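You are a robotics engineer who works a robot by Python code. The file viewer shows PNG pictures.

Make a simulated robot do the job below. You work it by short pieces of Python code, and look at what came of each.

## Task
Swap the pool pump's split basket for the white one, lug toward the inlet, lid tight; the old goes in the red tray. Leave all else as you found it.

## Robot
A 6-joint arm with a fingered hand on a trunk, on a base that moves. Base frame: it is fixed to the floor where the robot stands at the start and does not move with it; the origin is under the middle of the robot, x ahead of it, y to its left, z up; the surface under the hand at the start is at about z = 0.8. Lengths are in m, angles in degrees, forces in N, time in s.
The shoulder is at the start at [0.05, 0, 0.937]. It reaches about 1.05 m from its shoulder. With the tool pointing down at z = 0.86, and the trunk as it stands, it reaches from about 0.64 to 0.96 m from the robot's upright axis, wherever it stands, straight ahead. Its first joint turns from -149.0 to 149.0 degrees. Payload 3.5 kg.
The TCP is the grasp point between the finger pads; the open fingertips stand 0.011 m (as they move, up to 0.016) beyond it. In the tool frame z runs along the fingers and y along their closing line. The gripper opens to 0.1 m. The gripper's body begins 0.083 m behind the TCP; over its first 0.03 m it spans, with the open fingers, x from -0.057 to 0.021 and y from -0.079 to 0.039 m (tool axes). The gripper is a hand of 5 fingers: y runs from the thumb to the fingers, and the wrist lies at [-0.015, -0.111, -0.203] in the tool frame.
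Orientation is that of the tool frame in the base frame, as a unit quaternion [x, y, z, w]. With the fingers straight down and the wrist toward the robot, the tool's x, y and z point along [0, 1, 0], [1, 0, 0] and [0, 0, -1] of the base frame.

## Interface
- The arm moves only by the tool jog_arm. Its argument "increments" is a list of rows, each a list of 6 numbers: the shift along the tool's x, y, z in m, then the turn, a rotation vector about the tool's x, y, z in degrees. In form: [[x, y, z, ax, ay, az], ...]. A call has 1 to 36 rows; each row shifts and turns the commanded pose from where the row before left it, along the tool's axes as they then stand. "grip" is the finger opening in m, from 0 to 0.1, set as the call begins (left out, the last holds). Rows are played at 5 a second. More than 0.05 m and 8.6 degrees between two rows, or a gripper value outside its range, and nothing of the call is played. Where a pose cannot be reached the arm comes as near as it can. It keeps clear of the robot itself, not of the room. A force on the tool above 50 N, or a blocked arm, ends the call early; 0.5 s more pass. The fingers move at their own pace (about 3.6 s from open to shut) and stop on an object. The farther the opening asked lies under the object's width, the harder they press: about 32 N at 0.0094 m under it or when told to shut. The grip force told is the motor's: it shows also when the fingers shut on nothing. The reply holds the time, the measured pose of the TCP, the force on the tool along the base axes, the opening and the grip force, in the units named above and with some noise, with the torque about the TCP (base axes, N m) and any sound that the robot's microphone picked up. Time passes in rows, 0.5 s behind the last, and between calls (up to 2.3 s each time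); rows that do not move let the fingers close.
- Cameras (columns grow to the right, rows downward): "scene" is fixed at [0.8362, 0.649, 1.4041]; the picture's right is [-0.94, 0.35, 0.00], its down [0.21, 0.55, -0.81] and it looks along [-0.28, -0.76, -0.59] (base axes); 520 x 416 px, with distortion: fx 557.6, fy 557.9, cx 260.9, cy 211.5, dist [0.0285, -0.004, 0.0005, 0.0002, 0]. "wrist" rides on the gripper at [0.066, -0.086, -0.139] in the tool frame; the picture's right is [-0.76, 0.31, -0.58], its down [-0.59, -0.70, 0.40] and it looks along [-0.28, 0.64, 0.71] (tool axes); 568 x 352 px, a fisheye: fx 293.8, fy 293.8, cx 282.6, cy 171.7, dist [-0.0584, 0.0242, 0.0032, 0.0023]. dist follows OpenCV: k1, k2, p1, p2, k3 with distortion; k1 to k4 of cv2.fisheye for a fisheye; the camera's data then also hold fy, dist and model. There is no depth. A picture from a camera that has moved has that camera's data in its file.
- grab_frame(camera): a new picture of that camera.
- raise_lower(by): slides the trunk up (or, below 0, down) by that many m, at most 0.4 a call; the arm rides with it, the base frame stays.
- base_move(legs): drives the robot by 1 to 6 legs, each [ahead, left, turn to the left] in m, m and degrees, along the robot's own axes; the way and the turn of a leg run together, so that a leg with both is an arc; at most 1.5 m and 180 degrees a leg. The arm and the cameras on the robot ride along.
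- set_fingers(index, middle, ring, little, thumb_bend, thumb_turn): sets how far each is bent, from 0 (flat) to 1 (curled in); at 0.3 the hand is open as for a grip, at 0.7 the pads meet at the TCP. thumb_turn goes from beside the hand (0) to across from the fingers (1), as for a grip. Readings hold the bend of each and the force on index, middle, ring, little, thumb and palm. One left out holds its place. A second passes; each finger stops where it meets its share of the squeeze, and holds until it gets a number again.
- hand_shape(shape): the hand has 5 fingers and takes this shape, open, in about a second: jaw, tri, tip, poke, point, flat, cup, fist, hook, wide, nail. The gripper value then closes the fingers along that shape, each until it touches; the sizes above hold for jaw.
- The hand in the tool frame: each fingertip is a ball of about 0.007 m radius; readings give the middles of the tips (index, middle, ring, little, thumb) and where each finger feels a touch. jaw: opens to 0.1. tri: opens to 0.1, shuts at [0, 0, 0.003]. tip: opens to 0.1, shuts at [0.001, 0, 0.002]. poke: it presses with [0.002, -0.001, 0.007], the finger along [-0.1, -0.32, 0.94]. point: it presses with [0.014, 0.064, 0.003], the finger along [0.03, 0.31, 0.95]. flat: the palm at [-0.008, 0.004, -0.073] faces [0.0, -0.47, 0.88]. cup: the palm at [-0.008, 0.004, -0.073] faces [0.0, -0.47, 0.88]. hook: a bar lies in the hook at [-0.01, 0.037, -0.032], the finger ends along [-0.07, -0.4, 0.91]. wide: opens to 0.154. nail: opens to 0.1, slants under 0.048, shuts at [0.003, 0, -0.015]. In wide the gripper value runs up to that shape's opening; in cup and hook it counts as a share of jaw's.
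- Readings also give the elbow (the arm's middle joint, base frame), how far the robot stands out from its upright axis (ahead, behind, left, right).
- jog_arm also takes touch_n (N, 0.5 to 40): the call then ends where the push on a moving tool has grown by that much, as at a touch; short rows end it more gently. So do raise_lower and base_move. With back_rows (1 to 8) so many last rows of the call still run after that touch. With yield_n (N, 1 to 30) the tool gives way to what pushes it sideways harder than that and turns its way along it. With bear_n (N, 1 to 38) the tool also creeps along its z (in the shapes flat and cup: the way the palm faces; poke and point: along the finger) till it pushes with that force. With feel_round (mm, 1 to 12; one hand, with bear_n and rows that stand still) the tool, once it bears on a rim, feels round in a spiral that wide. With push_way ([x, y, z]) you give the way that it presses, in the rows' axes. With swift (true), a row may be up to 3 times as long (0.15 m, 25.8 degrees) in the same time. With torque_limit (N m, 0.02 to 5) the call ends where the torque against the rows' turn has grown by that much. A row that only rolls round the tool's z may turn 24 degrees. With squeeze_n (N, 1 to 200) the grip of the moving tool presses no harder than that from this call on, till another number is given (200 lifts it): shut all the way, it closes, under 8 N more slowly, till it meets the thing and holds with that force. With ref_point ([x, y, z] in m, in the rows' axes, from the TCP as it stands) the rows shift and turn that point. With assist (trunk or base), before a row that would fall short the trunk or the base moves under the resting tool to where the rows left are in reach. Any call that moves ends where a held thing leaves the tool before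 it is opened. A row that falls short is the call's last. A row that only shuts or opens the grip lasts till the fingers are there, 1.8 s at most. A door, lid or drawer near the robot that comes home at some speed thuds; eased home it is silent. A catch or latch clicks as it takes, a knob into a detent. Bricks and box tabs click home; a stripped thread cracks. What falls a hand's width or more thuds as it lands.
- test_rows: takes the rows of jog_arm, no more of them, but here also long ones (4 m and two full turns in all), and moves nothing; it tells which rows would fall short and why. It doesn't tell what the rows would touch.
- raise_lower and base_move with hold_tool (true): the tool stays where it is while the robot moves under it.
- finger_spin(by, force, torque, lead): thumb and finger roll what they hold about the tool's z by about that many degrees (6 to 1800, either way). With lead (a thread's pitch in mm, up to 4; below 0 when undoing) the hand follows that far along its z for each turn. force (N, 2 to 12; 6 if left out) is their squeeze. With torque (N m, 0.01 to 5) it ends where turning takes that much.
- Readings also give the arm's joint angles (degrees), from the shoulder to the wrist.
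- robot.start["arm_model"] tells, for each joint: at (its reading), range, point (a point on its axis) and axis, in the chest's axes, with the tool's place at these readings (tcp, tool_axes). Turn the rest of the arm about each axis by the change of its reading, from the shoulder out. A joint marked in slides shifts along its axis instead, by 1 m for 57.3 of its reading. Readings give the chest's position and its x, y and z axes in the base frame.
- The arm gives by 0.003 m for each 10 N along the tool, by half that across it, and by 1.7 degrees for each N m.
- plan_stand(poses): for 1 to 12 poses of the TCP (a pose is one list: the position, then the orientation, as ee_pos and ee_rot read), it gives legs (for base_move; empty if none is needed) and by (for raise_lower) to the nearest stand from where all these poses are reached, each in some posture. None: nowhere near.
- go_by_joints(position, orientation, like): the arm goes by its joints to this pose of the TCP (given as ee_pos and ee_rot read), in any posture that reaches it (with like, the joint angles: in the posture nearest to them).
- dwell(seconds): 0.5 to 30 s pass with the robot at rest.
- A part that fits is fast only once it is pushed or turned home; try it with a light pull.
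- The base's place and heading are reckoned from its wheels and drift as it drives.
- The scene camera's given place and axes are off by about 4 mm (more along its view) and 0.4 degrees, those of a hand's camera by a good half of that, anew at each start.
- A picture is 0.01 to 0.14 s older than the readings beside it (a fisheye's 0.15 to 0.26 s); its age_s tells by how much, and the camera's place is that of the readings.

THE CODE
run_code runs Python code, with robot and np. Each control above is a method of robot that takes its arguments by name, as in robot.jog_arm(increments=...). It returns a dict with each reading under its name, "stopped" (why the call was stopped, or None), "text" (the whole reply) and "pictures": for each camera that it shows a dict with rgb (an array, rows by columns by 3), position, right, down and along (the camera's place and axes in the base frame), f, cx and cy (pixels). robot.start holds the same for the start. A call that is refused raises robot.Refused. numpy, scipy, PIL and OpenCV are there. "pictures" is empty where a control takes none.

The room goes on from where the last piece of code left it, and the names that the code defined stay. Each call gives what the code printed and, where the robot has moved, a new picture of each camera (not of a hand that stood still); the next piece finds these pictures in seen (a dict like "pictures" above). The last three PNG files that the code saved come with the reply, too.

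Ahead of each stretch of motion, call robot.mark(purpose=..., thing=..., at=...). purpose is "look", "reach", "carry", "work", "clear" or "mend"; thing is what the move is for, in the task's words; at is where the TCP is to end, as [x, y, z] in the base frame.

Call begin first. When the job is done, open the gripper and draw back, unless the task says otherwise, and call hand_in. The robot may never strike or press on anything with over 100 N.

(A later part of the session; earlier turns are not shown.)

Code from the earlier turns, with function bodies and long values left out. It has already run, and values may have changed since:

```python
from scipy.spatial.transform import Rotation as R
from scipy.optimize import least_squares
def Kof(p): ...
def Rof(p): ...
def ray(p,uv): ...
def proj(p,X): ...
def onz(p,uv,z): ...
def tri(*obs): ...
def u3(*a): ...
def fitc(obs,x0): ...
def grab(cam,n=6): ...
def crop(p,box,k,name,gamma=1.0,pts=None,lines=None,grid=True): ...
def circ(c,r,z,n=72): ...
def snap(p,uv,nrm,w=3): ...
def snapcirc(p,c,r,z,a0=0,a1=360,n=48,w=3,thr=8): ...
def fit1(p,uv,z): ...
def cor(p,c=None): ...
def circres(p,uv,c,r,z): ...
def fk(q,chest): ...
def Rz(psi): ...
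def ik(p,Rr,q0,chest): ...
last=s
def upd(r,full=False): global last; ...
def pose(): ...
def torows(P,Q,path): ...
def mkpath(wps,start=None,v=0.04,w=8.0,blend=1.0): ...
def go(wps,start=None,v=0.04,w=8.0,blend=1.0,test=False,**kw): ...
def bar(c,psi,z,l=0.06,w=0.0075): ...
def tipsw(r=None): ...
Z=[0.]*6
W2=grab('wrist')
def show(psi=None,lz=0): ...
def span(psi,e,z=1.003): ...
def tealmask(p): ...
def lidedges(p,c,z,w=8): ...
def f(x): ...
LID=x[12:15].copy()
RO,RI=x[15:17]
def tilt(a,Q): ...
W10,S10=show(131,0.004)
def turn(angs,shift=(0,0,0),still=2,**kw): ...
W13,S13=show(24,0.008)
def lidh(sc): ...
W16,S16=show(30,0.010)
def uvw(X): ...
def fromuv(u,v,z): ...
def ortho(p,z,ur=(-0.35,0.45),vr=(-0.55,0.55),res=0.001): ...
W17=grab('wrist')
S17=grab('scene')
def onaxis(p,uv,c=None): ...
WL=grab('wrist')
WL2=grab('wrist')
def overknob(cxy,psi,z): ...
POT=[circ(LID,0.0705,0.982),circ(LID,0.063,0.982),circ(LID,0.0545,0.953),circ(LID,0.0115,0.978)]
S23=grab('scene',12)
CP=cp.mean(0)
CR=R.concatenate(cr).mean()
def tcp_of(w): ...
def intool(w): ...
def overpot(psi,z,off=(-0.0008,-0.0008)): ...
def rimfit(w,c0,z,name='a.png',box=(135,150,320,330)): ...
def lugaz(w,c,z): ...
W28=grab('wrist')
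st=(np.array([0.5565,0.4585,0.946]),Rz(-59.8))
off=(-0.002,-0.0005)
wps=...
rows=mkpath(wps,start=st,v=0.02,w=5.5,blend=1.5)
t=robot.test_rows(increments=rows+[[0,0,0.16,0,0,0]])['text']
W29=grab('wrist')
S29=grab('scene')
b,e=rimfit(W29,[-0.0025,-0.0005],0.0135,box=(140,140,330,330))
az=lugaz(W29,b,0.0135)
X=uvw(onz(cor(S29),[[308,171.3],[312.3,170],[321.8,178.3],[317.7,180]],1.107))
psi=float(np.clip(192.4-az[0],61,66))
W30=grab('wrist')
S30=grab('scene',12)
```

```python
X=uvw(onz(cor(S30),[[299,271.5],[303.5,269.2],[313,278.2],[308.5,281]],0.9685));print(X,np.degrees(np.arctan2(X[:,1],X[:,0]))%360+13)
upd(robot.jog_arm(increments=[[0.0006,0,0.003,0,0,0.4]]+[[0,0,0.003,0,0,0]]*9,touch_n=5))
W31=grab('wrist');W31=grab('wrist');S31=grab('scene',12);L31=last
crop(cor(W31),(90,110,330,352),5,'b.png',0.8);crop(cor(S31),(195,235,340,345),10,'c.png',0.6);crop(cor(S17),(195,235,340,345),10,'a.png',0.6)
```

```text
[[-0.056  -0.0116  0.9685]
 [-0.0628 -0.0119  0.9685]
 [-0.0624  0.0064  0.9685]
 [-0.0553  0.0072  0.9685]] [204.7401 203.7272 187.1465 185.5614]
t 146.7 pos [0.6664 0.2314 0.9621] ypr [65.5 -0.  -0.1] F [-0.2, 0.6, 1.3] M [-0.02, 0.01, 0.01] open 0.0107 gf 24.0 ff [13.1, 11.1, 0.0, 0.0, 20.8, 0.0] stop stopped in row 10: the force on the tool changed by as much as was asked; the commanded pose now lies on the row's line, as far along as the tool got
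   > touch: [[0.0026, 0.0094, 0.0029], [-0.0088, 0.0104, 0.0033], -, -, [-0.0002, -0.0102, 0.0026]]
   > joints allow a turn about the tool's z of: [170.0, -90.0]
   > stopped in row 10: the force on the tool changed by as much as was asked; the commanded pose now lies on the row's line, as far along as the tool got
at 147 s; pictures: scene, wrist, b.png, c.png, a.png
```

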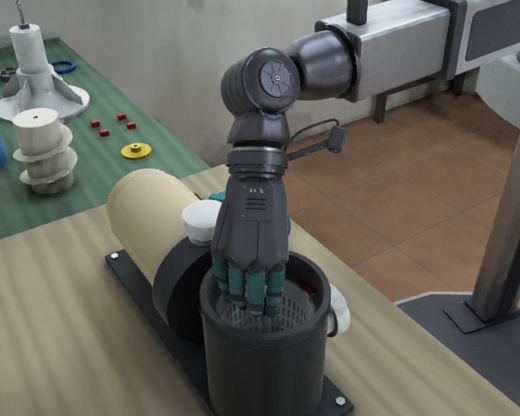

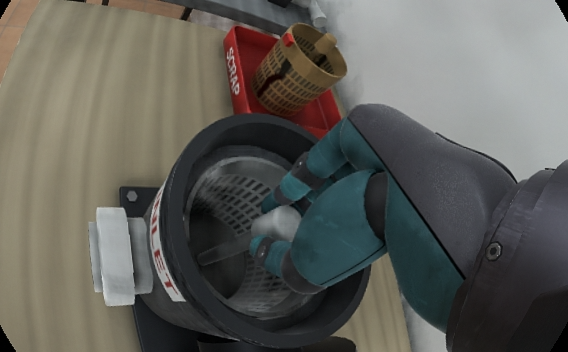

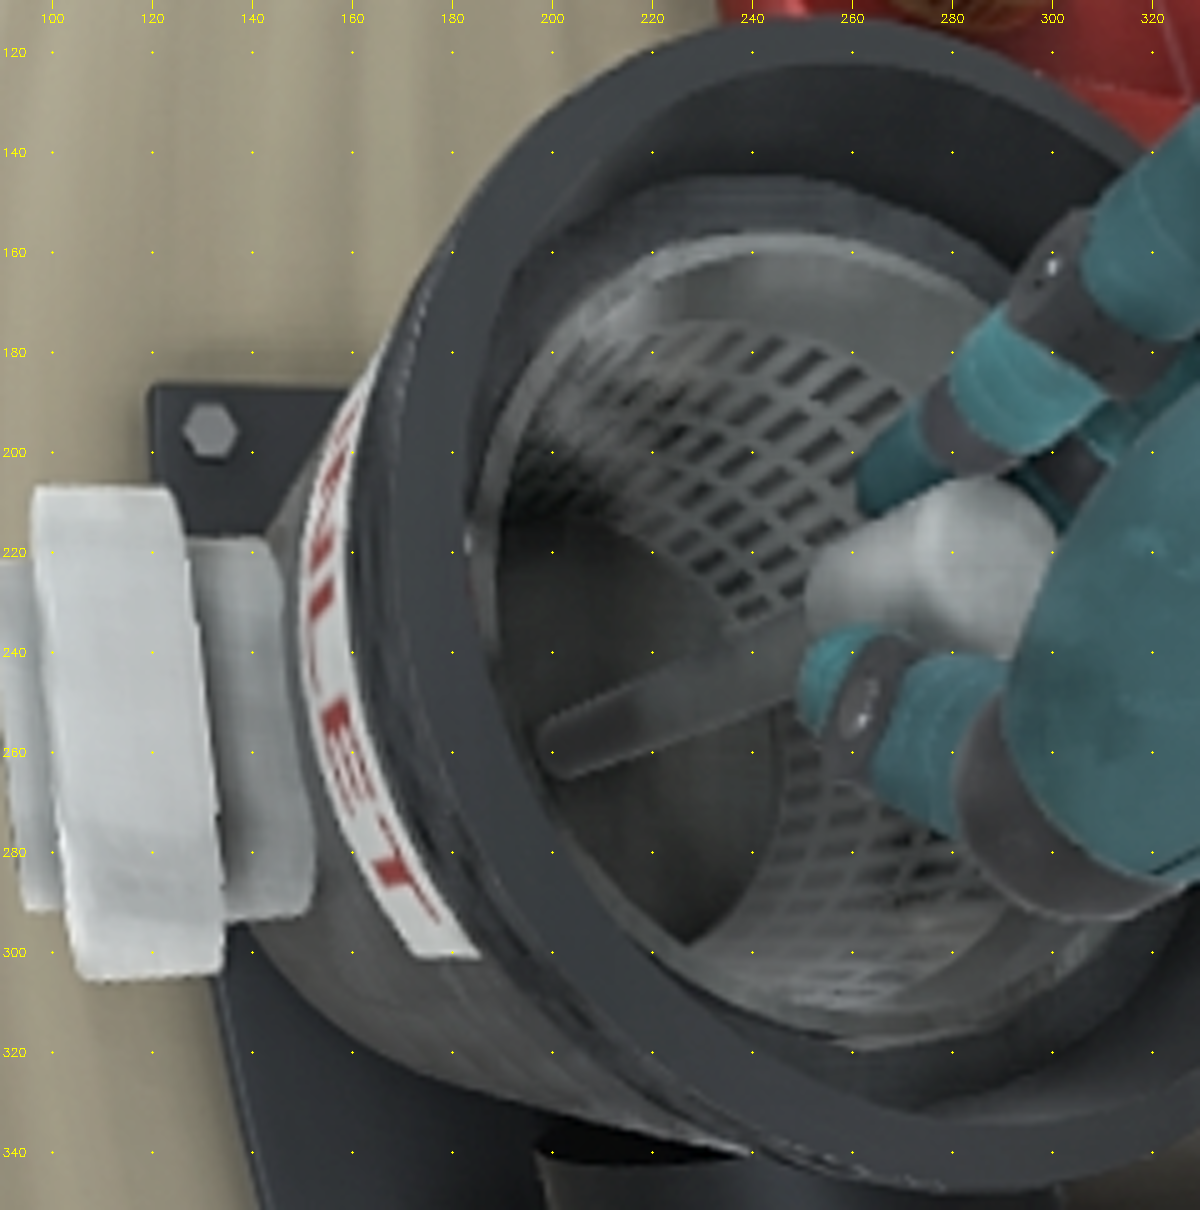

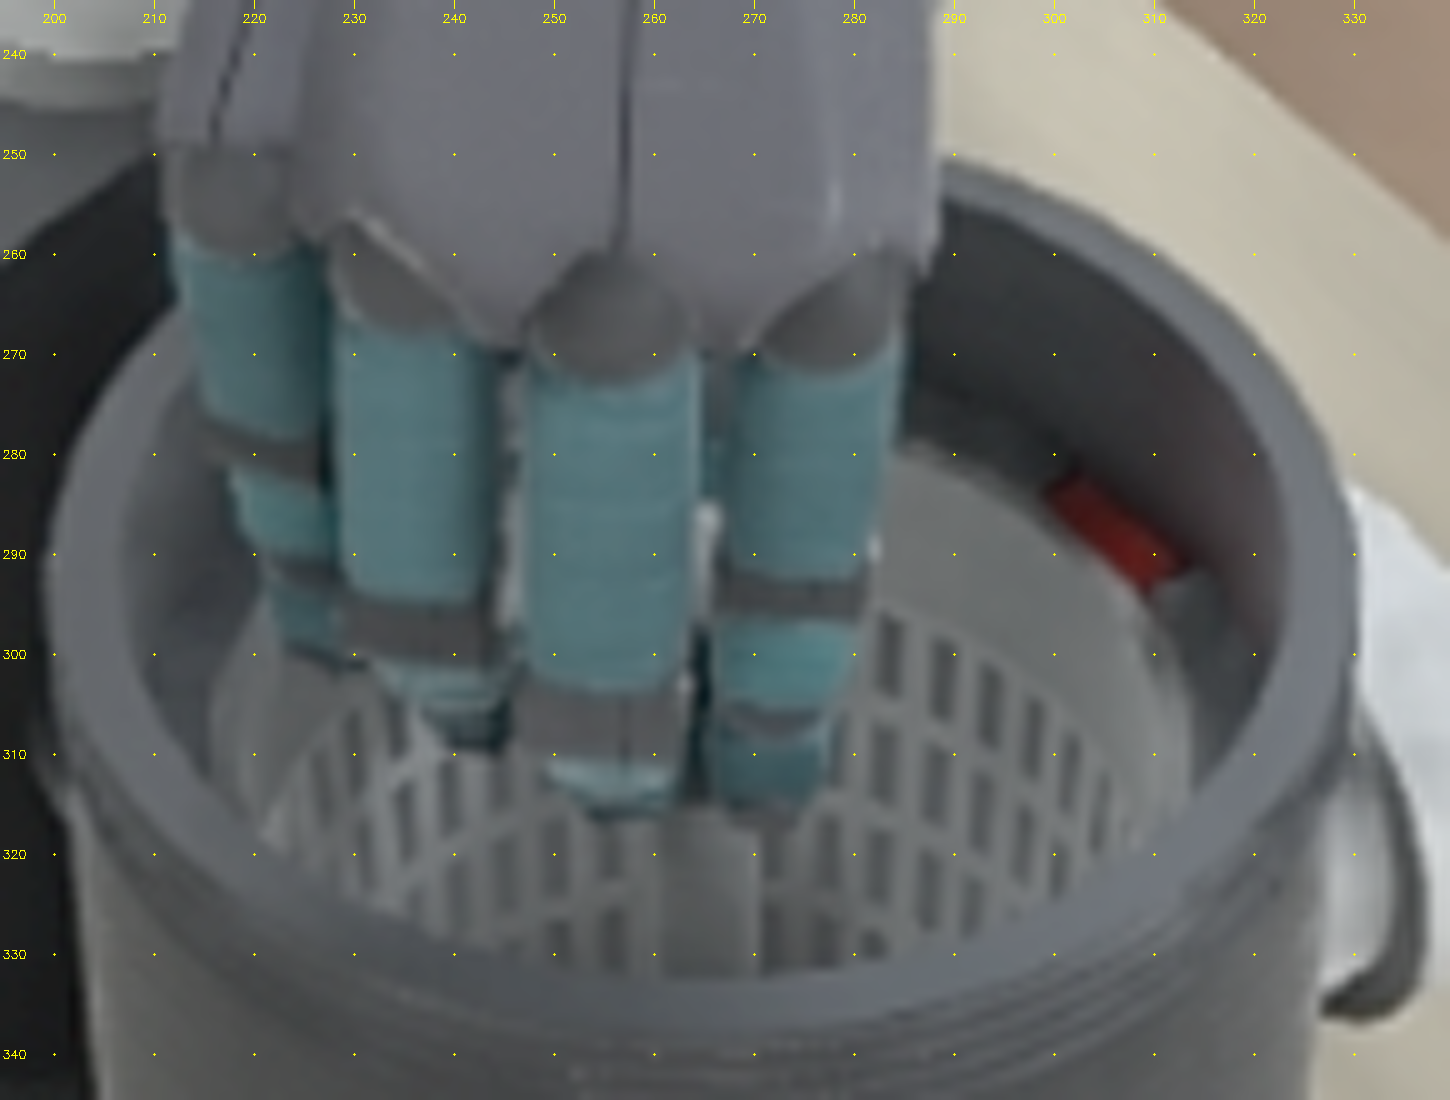

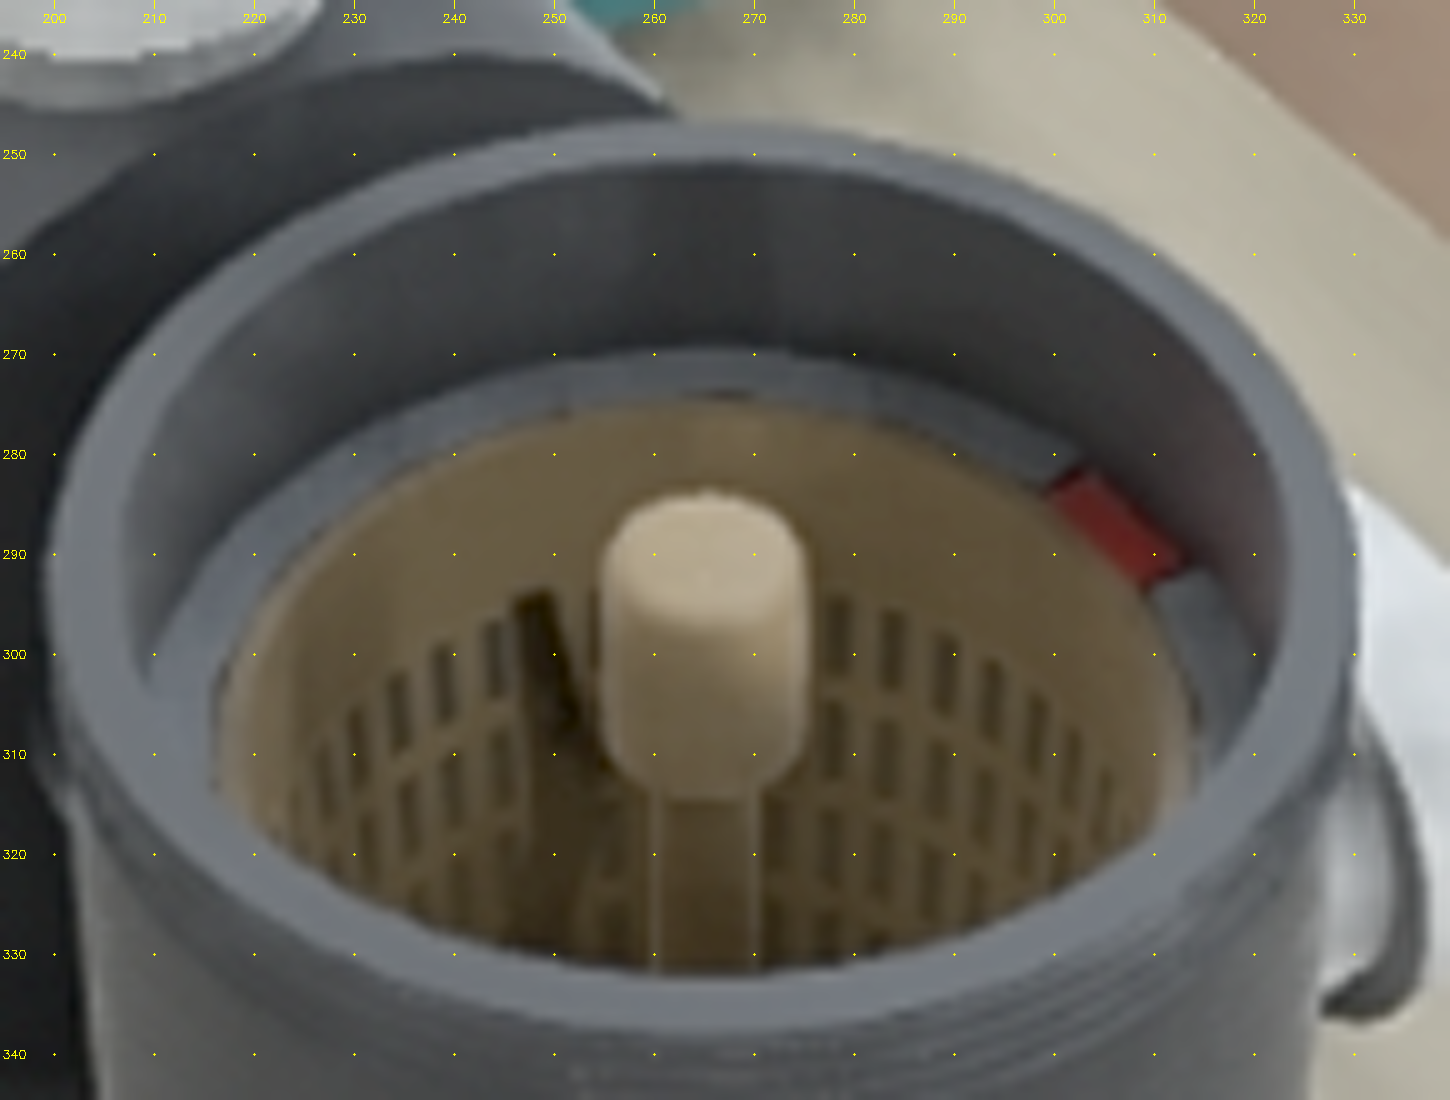

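```python
def lidtool(w,c0=(0,0),z0=0.014,name=None):
    q=dict(w);q['position']=CP.copy();q['right'],q['down'],q['along']=CR.as_matrix().T
    e=lidedges(q,np.array(c0,float),z0);T=cor(q)
    def f(x):
        n=np.array([x[3],x[4],1.]);n/=np.linalg.norm(n);r=[]
        for k,rr in zip(e,[RO,RI]):
            d=ray(T,k);t=((x[:3]-T['position'])@n)/(d@n);r.append(np.linalg.norm(T['position']+d*t[:,None]-x[:3],axis=1)-rr)
        return np.concatenate(r)/0.0003
    r=least_squares(f,[*c0,z0,0,0],loss='cauchy',x_scale=0.01)
    r2=least_squares(lambda x:f(np.r_[x,0,0]),[*c0,z0],loss='cauchy',x_scale=0.01)
    return r.x[:3],np.degrees(r.x[3:]).round(1),r2.x,[len(k) for k in e]
for w in [W2,W10,W13,W16,W17,WL,WL2]: print(lidtool(w))
X=onz(cor(S23),[[231,212.3],[271,220.5]],0.8225);d=X[1]-X[0];print(np.degrees(np.arctan2(d[1],d[0]))-90)
crop(intool(WL2),(120,110,360,352),5,'a.png',0.8,None,[bar([0,0],90+6,-0.011,0.059,0.007)])
```

```text
(array([-0.0012,  0.0006,  0.0141]), array([-0.5,  0.2]), array([-0.0012,  0.0004,  0.0139]), [25, 25])
(array([-0.0004,  0.0014,  0.0167]), array([ 0.6, -0. ]), array([-0.0001,  0.0015,  0.0168]), [13, 8])
(array([-0.0003,  0.0006,  0.0147]), array([ 0. , -0.1]), array([-0.0003,  0.0006,  0.0148]), [31, 32])
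(array([-0.0005,  0.0003,  0.0137]), array([1.8, 0.3]), array([-0.0002,  0.0004,  0.0129]), [30, 31])
(array([-0.0012,  0.0001,  0.0139]), array([0.5, 1.4]), array([-0.0005,  0.    ,  0.0127]), [35, 34])
(array([-0.0014, -0.0002,  0.0136]), array([-0.3,  0.2]), array([-0.0014, -0.0003,  0.0135]), [33, 32])
(array([-0.0013, -0.0004,  0.0138]), array([-0.3,  0.1]), array([-0.0013, -0.0005,  0.0137]), [30, 26])
50.01949039687179
at 147 s; pictures: a.png
```

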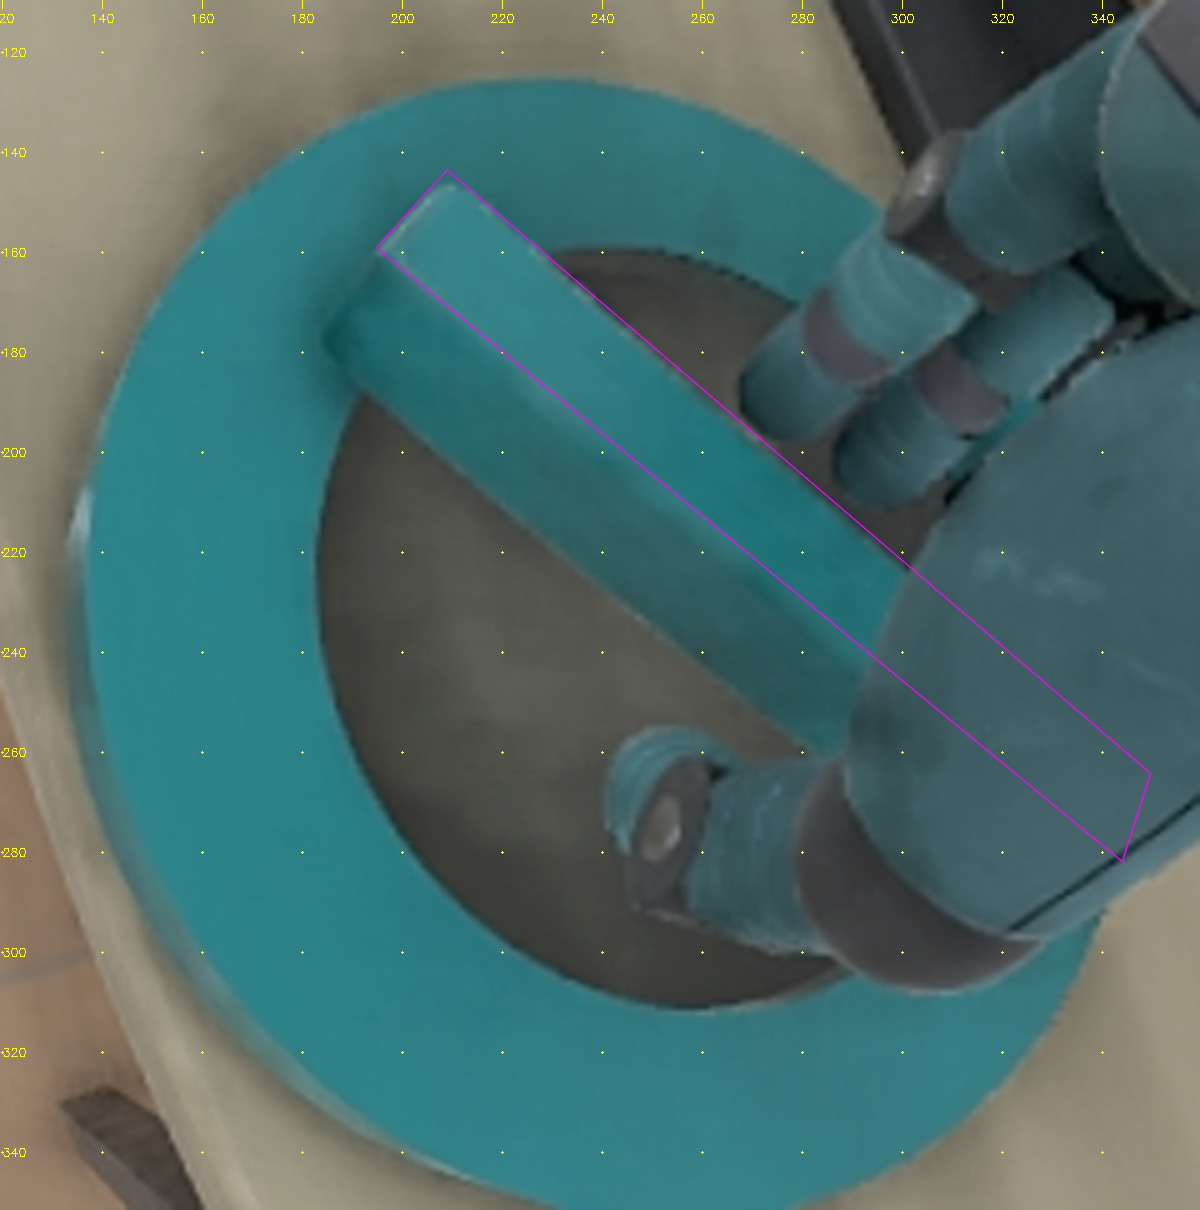

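```python
st=(np.array([0.6663,0.2298,0.962]),Rz(65.5));LR=[0.5768,-0.1223]
wps=[([0.6663,0.2298,1.03],Rz(65.5)),(fromuv(-0.07,-0.08,1.05),Rz(60)),(fromuv(-0.15,-0.26,1.01),Rz(54)),([*LR,0.90],Rz(51)),([*LR,0.8365],Rz(51))]
rows=mkpath(wps,start=st,v=0.035)
t=robot.test_rows(increments=rows)['text'];print(len(rows),t)
assert t.startswith('every')
robot.mark(purpose='clear',thing='white basket',at=[0.666,0.23,1.03])
upd(robot.jog_arm(increments=[Z]*2,grip=0.037))
assert max(last['finger forces'])<0.6
robot.mark(purpose='reach',thing='lid',at=[*LR,0.8365])
upd(robot.jog_arm(increments=rows))
W32=grab('wrist');W32=grab('wrist');S32=grab('scene',12);L32=last
print(lidtool(W32));crop(cor(S32),(195,235,340,345),10,'c.png',0.7)
```

```text
19 every row is in reach
fingertips at the last pose, as now bent (base frame): [[0.58, -0.109, 0.834], [0.592, -0.119, 0.833], [0.601, -0.133, 0.837], [0.614, -0.141, 0.848], [0.566, -0.134, 0.834]]
t 148.3 pos [0.6663 0.2313 0.9618] ypr [65.5 -0.  -0.1] F [-0.7, -0.4, 0.4] M [0.0, 0.02, 0.01] open 0.0373 gf 0.1 ff [0.0, 0.0, 0.0, 0.0, 0.0, 0.0] stop None
   > mean force: [-0.15, -0.21, 0.15]
   > joints allow a turn about the tool's z of: [170.0, -90.0]
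t 153.1 pos [ 0.5751 -0.1221  0.8384] ypr [51.1 -0.3  0.1] F [0.0, -0.3, -0.2] M [-0.02, -0.02, 0.01] open 0.0374 gf 0.0 ff [0.0, 0.1, 0.1, 0.0, 0.0, 0.1] stop None
   > joints allow a turn about the tool's z of: [30.0, -100.0]
(array([-0.0021,  0.0016,  0.015 ]), array([-0.2, -0.3]), array([-0.0022,  0.0017,  0.0152]), [33, 28])
at 153 s; pictures: scene, wrist, c.png
```

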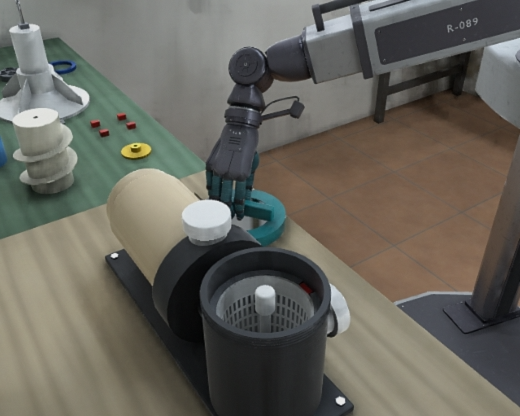

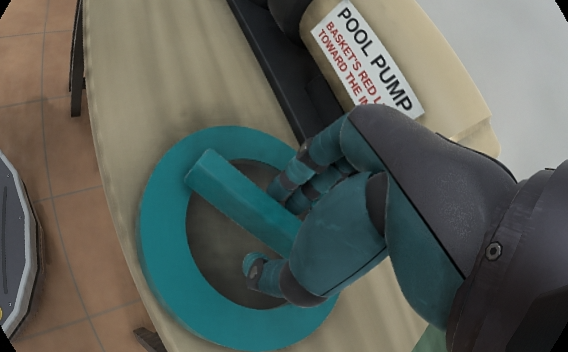

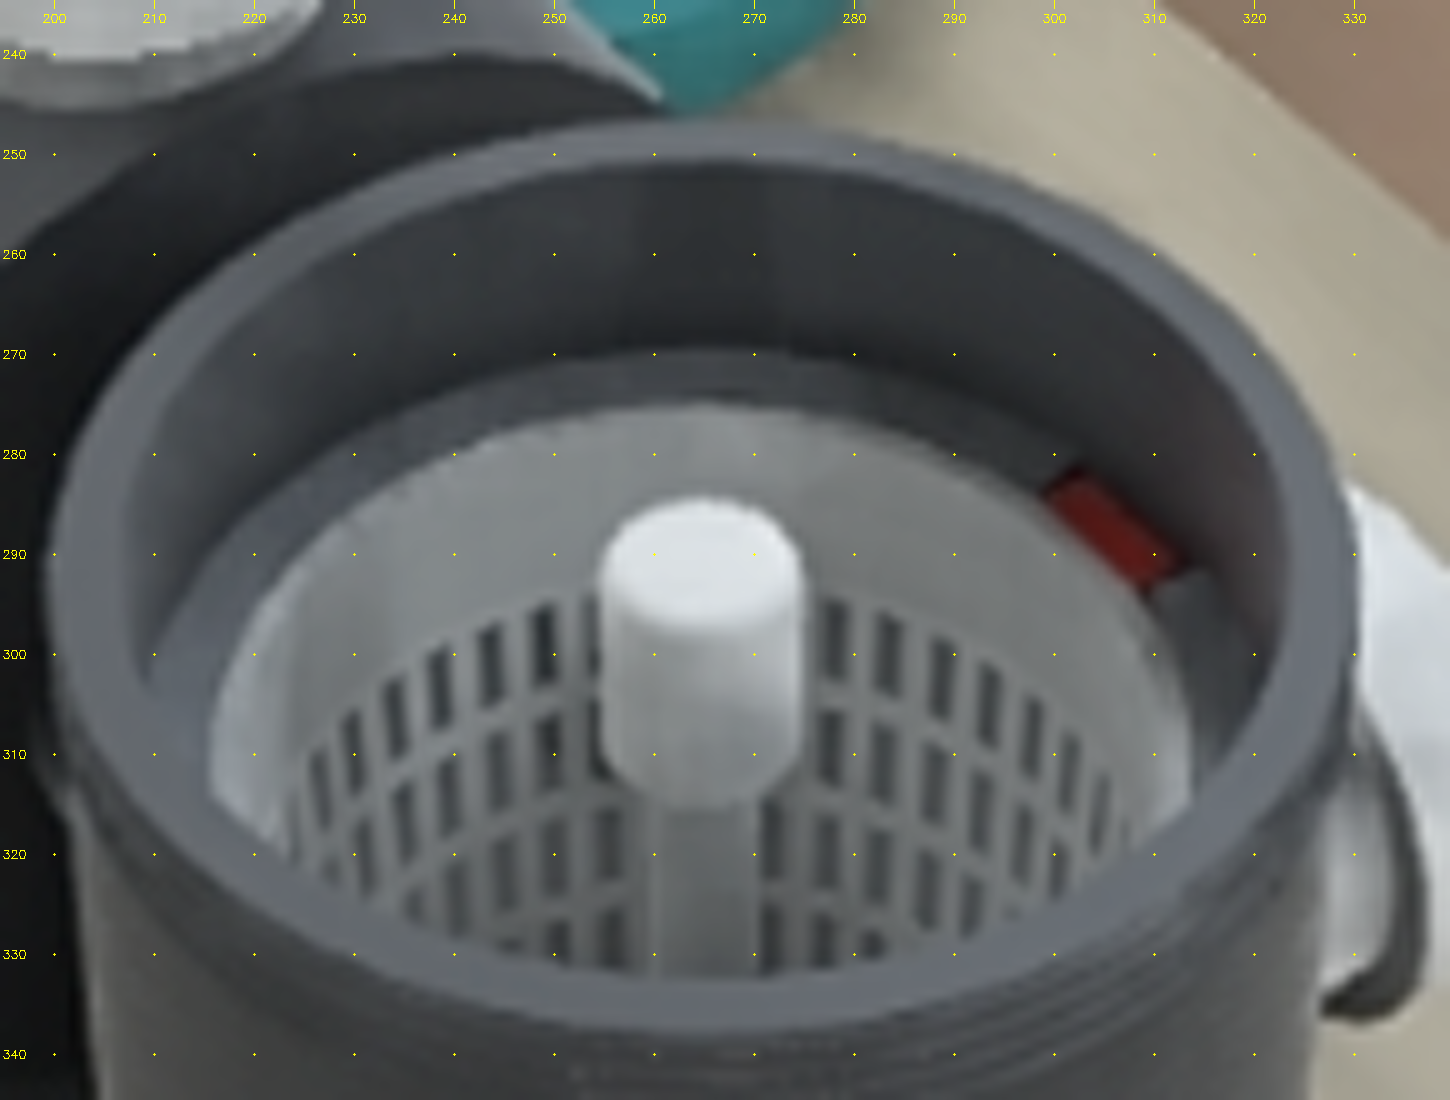

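```python
upd(robot.jog_arm(increments=[[-0.0008,0.0007,0.0006,0,0,0]]*2+[Z]*7,grip=0.0,squeeze_n=200))
W33=grab('wrist');print(lidtool(W33))
st=(np.array([0.5773,-0.1222,0.8365]),Rz(51))
def onpot(psi,z,tl=0): return (np.r_[0.6682,0.228,z],tilt(tl,Rz(psi)))
for a in [0,3,5]:
    wps=[([0.5773,-0.1222,0.865],Rz(51)),(fromuv(-0.165,-0.31,0.97),Rz(96)),(fromuv(-0.12,-0.19,1.058),tilt(a,Rz(110))),onpot(130,1.058,a),onpot(130,1.03)]
    rows=mkpath(wps,start=st,v=0.022,w=6,blend=1.3)
    t=robot.test_rows(increments=rows+[[0,0,0.02,0,0,0]])['text'];print(a,len(rows),t)
```

```text
t 155.4 pos [ 0.5775 -0.1216  0.8376] ypr [51.1 -0.4  0.3] F [0.0, -0.1, 0.8] M [0.02, 0.01, -0.07] open 0.0096 gf 32.4 ff [20.8, 6.7, 2.6, 0.1, 29.8, 0.0] stop None
   > mean force: [0.01, 0.01, -0.15]
   > touch: [[0.0071, 0.0085, 0.0024], [-0.0102, 0.007, 0.0029], [-0.027, 0.0041, 0.0003], -, [0.0004, -0.0078, 0.002]]
   > joints allow a turn about the tool's z of: [30.0, -100.0]
(array([-0.0012,  0.0001,  0.0136]), array([-0.1, -0.3]), array([-0.0013,  0.0001,  0.0137]), [36, 34])
0 30 would fall short: row 17, 18, 19, 21 (row 17: the arm would meet the robot's body; short by 0.015 m and 1.0 degrees; another posture of the arm reaches the last pose; with assist the robot looks for a place from which the rows are in reach)
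fingertips at the last pose, as now bent (base frame): [[0.656, 0.234, 1.007], [0.67, 0.244, 1.007], [0.684, 0.252, 1.01], [0.695, 0.263, 1.022], [0.675, 0.218, 1.008]]
3 30 every row is in reach
fingertips at the last pose, as now bent (base frame): [[0.656, 0.234, 1.007], [0.67, 0.243, 1.007], [0.684, 0.252, 1.01], [0.695, 0.263, 1.022], [0.675, 0.218, 1.008]]
5 30 every row is in reach
fingertips at the last pose, as now bent (base frame): [[0.656, 0.234, 1.007], [0.67, 0.243, 1.007], [0.684, 0.252, 1.01], [0.694, 0.263, 1.022], [0.675, 0.217, 1.008]]
at 155 s; pictures: scene, wrist
```

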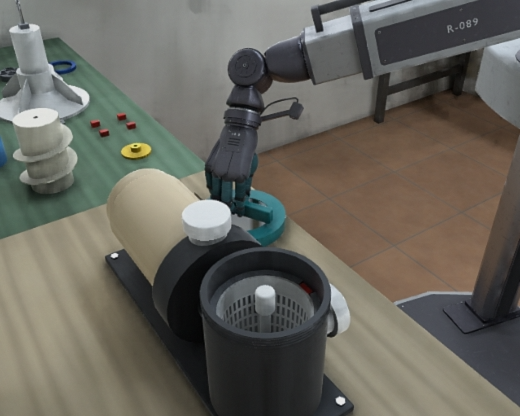

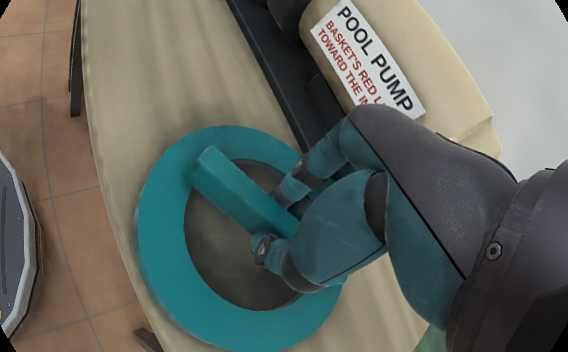

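```python
wps=[([0.5773,-0.1222,0.865],Rz(51)),(fromuv(-0.167,-0.31,0.985),tilt(1,Rz(98))),(fromuv(-0.125,-0.19,1.062),tilt(4,Rz(111))),onpot(130,1.062,4),onpot(130,1.028)]
rows=mkpath(wps,start=st,v=0.022,w=6,blend=1.3)
t=robot.test_rows(increments=rows+[[0,0,0.02,0,0,0]])['text'];print(len(rows),t)
assert t.startswith('every')
robot.mark(purpose='carry',thing='lid',at=[0.668,0.228,1.011])
upd(robot.jog_arm(increments=rows))
W34,S34=show(124,1.028-0.0137-LID[2]);L34=last;print(lidtool(W34),tcp_of(W34)[0])
```

```text
31 every row is in reach
fingertips at the last pose, as now bent (base frame): [[0.656, 0.234, 1.005], [0.67, 0.243, 1.005], [0.684, 0.252, 1.008], [0.695, 0.263, 1.02], [0.675, 0.217, 1.006]]
t 162.5 pos [0.6683 0.2291 1.029 ] ypr [129.9   0.1  -0.3] F [0.3, -0.4, -1.9] M [0.01, -0.01, -0.01] open 0.0074 gf 32.4 ff [19.1, 6.8, 3.5, 1.2, 30.5, 0.1] stop None
   > touch: [[0.0057, 0.0075, 0.003], [-0.0101, 0.0061, 0.0024], [-0.0277, 0.005, 0.0002], [-0.0414, 0.0042, -0.0107], [-0.0006, -0.0101, 0.0034]]
   > joints allow a turn about the tool's z of: [0.0, -10.0]
(array([-0.0017, -0.0014,  0.0136]), array([-0.5,  2.2]), array([-0.002 , -0.003 ,  0.0096]), [25, 21]) [0.6686 0.2291 1.0285]
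at 163 s; pictures: scene, wrist, a.png, b.png
```

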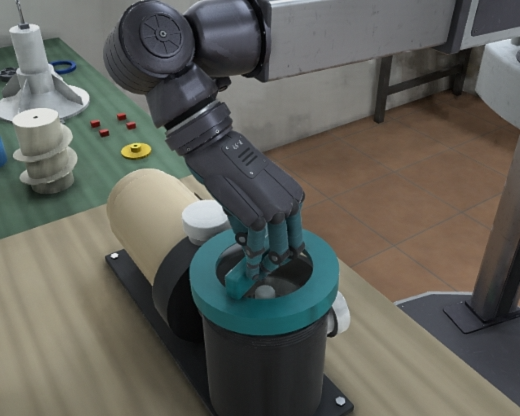

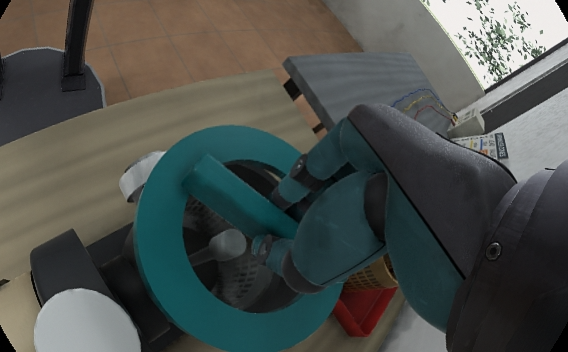

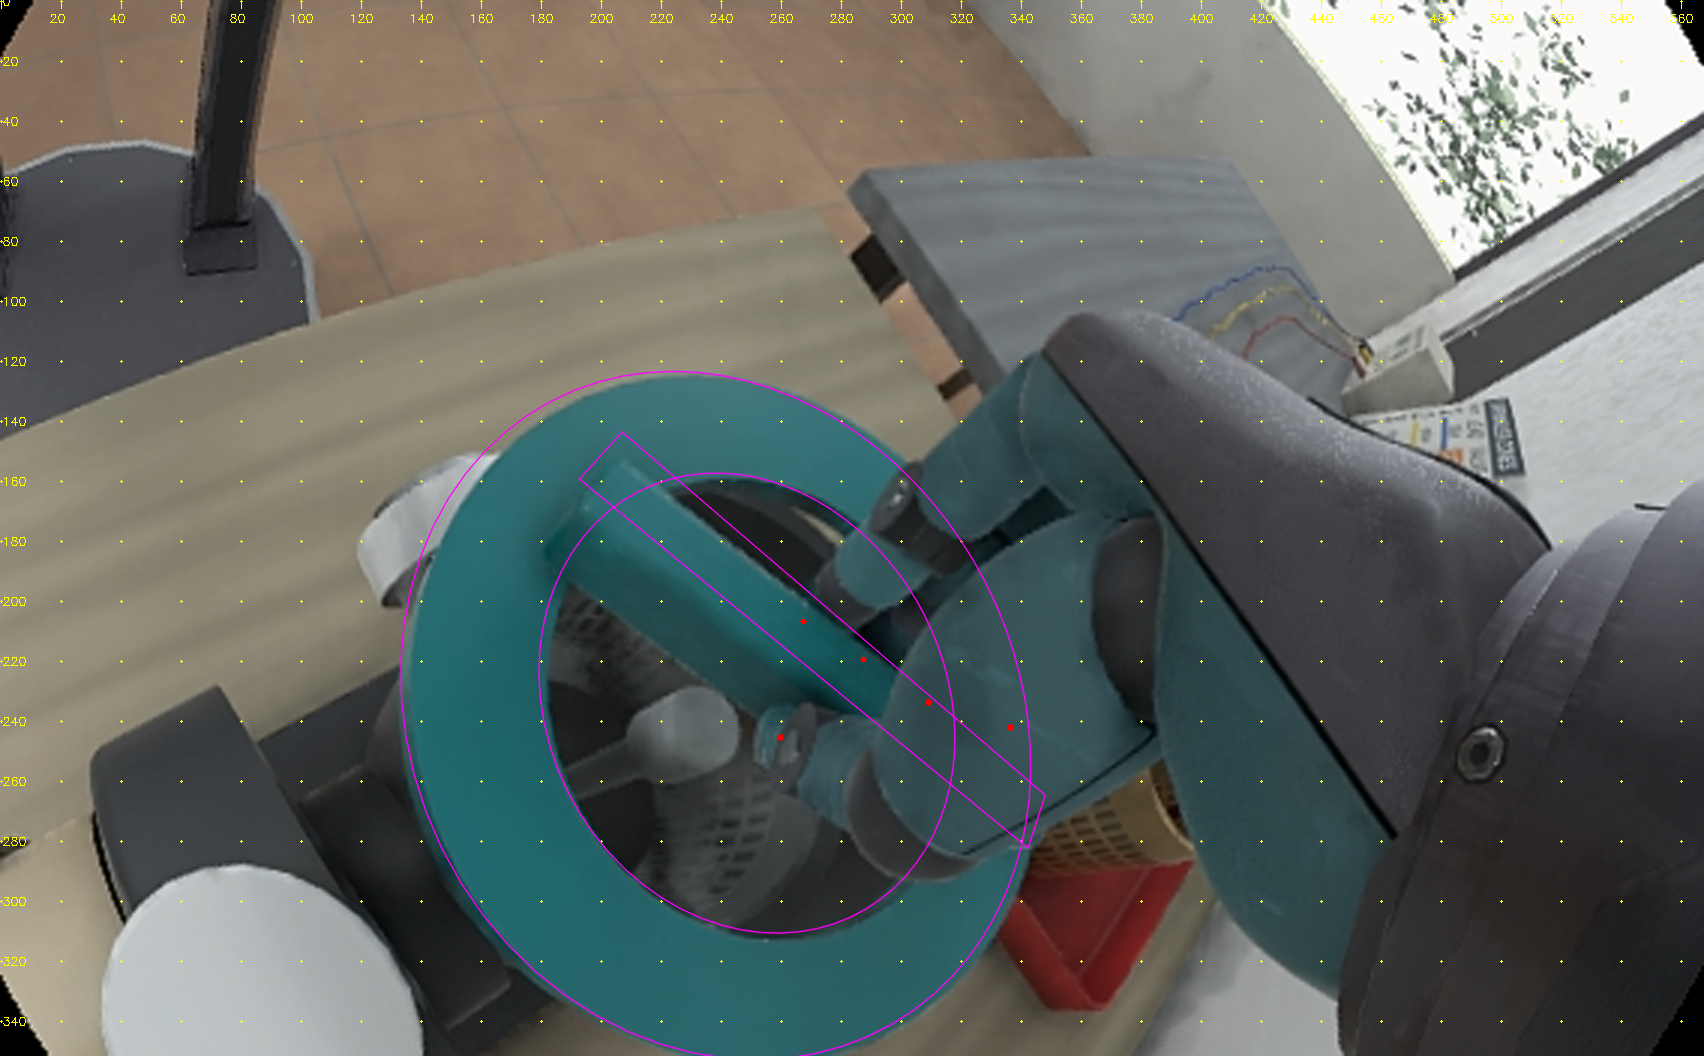

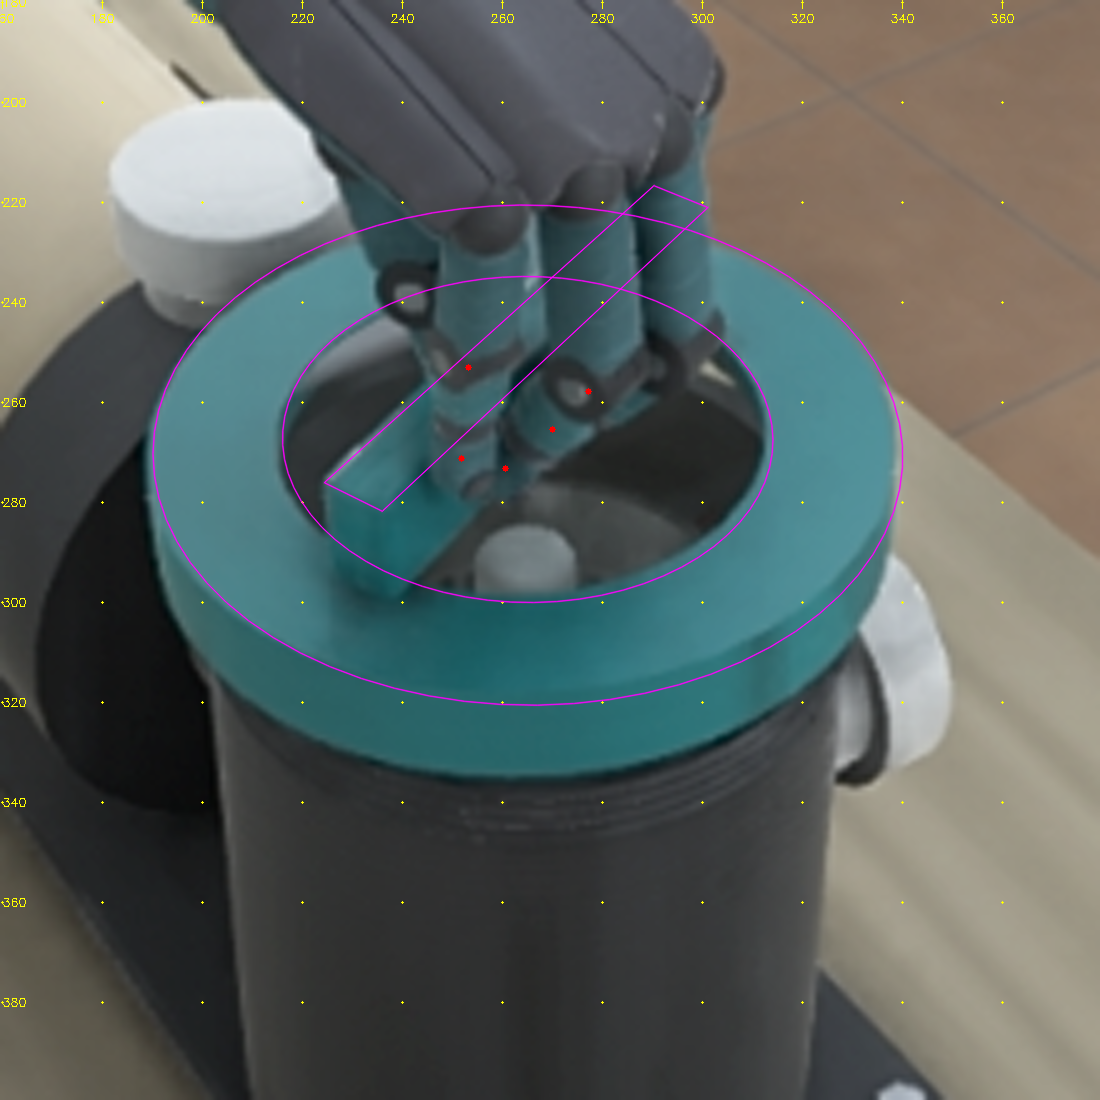

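```python
print('knob in tool',onz(intool(W34),[233.3,242.3],0.0505))
S=cor(S34);z=1.0155
c0=fit1(S,np.array([[188.8,270],[338.6,270],[262,318],[210,303],[318,302],[200,243],[325,241]]),z)[0];print(c0)
eo=np.vstack([snapcirc(S,c0,c0[2],z,a,b,n=30,w=2,thr=6) for a,b in [(-65,70),(70,210)]])
ei=np.vstack([snapcirc(S,c0,RI,z,a,b,n=16,w=2.5,thr=10) for a,b in [(-60,0),(50,190)]])
def fitplane(T,es,x0):
    def f(x):
        n=np.array([x[3],x[4],1.]);n/=np.linalg.norm(n);r=[]
        for k,rr in zip(es,[RO,RI]):
            d=ray(T,k);t=((x[:3]-T['position'])@n)/(d@n);r.append(np.linalg.norm(T['position']+d*t[:,None]-x[:3],axis=1)-rr)
        return np.r_[np.concatenate(r)/0.0003,(x[2]-x0[2])/0.001]
    r=least_squares(f,[*x0,0,0],loss='soft_l1',x_scale=0.01);return r.x[:3],np.degrees(r.x[3:])
cS,nS=fitplane(S,[eo,ei],[*c0[:2],1.0152]);print(cS,nS,cS[:2]-LID[:2])
Q=tcp_of(W34)[1];print('wrist says up-normal',np.degrees(-Q.apply([np.radians(-0.5),np.radians(2.2),1])[:2]),'offset',Q.apply(np.r_[np.array([-0.0017,-0.0014])-onz(intool(W34),[233.3,242.3],0.0505)[0,:2],0]))
```

```text
knob in tool [[ 0.0003 -0.0004  0.0505]]
[0.6693 0.226  0.0781]
[0.6696 0.2271 1.0148] [ 0.6993 -2.0889] [ 0.0013 -0.0009]
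wrist says up-normal [ 0.7497 -2.1504] offset [0.0021 0.0005 0.    ]
at 163 s; pictures: none, as the robot has not moved
```

```python
P=np.array([0.6684,0.229,1.0285]);Q=Rz(130)
n=np.array([np.radians(0.72),np.radians(-2.1),1]);n/=np.linalg.norm(n);Dq=R.from_rotvec(np.cross(n,[0,0,1]))
lc=P+Q.apply([-0.0017,-0.0014,0.0136]);P2=lc+np.array([-0.0015,0.0003,-0.004])+Dq.apply(P-lc);Q2=Dq*Q
path=[((P+P2)/2,R.from_rotvec(Dq.as_rotvec()/2)*Q),(P2,Q2)]+[(P2-[0,0,0.0025*i],Q2) for i in range(1,10)]
upd(robot.jog_arm(increments=torows(P,Q,path),touch_n=6))
W35,S35=show(124,0.009);L35=last;print(lidtool(W35),tcp_of(W35)[0],lidh(S35),P2)
```

```text
t 165.0 pos [0.668  0.2302 1.0114] ypr [129.9   2.1   0.6] F [-0.2, 3.0, -0.7] M [-0.08, -0.02, 0.0] open 0.0073 gf 32.1 ff [19.3, 7.6, 3.6, 1.4, 30.2, 0.1] stop stopped in row 10: the force on the tool changed by as much as was asked; the commanded pose now lies on the row's line, as far along as the tool got
   > touch: [[0.0056, 0.0071, 0.0036], [-0.0094, 0.0063, 0.0017], [-0.0267, 0.005, -0.0002], [-0.0422, 0.0048, -0.0125], [-0.0015, -0.0098, 0.0035]]
   > joints allow a turn about the tool's z of: [230.0, -10.0]
   > stopped in row 10: the force on the tool changed by as much as was asked; the commanded pose now lies on the row's line, as far along as the tool got
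(array([-0.0014, -0.0016,  0.0144]), array([-0.8, -0. ]), array([-0.0014, -0.0015,  0.0151]), [13, 14]) [0.667  0.2298 1.0103] 348.551910923864 [0.6667 0.2298 1.0245]
at 165 s; pictures: scene, wrist, a.png, b.png
```

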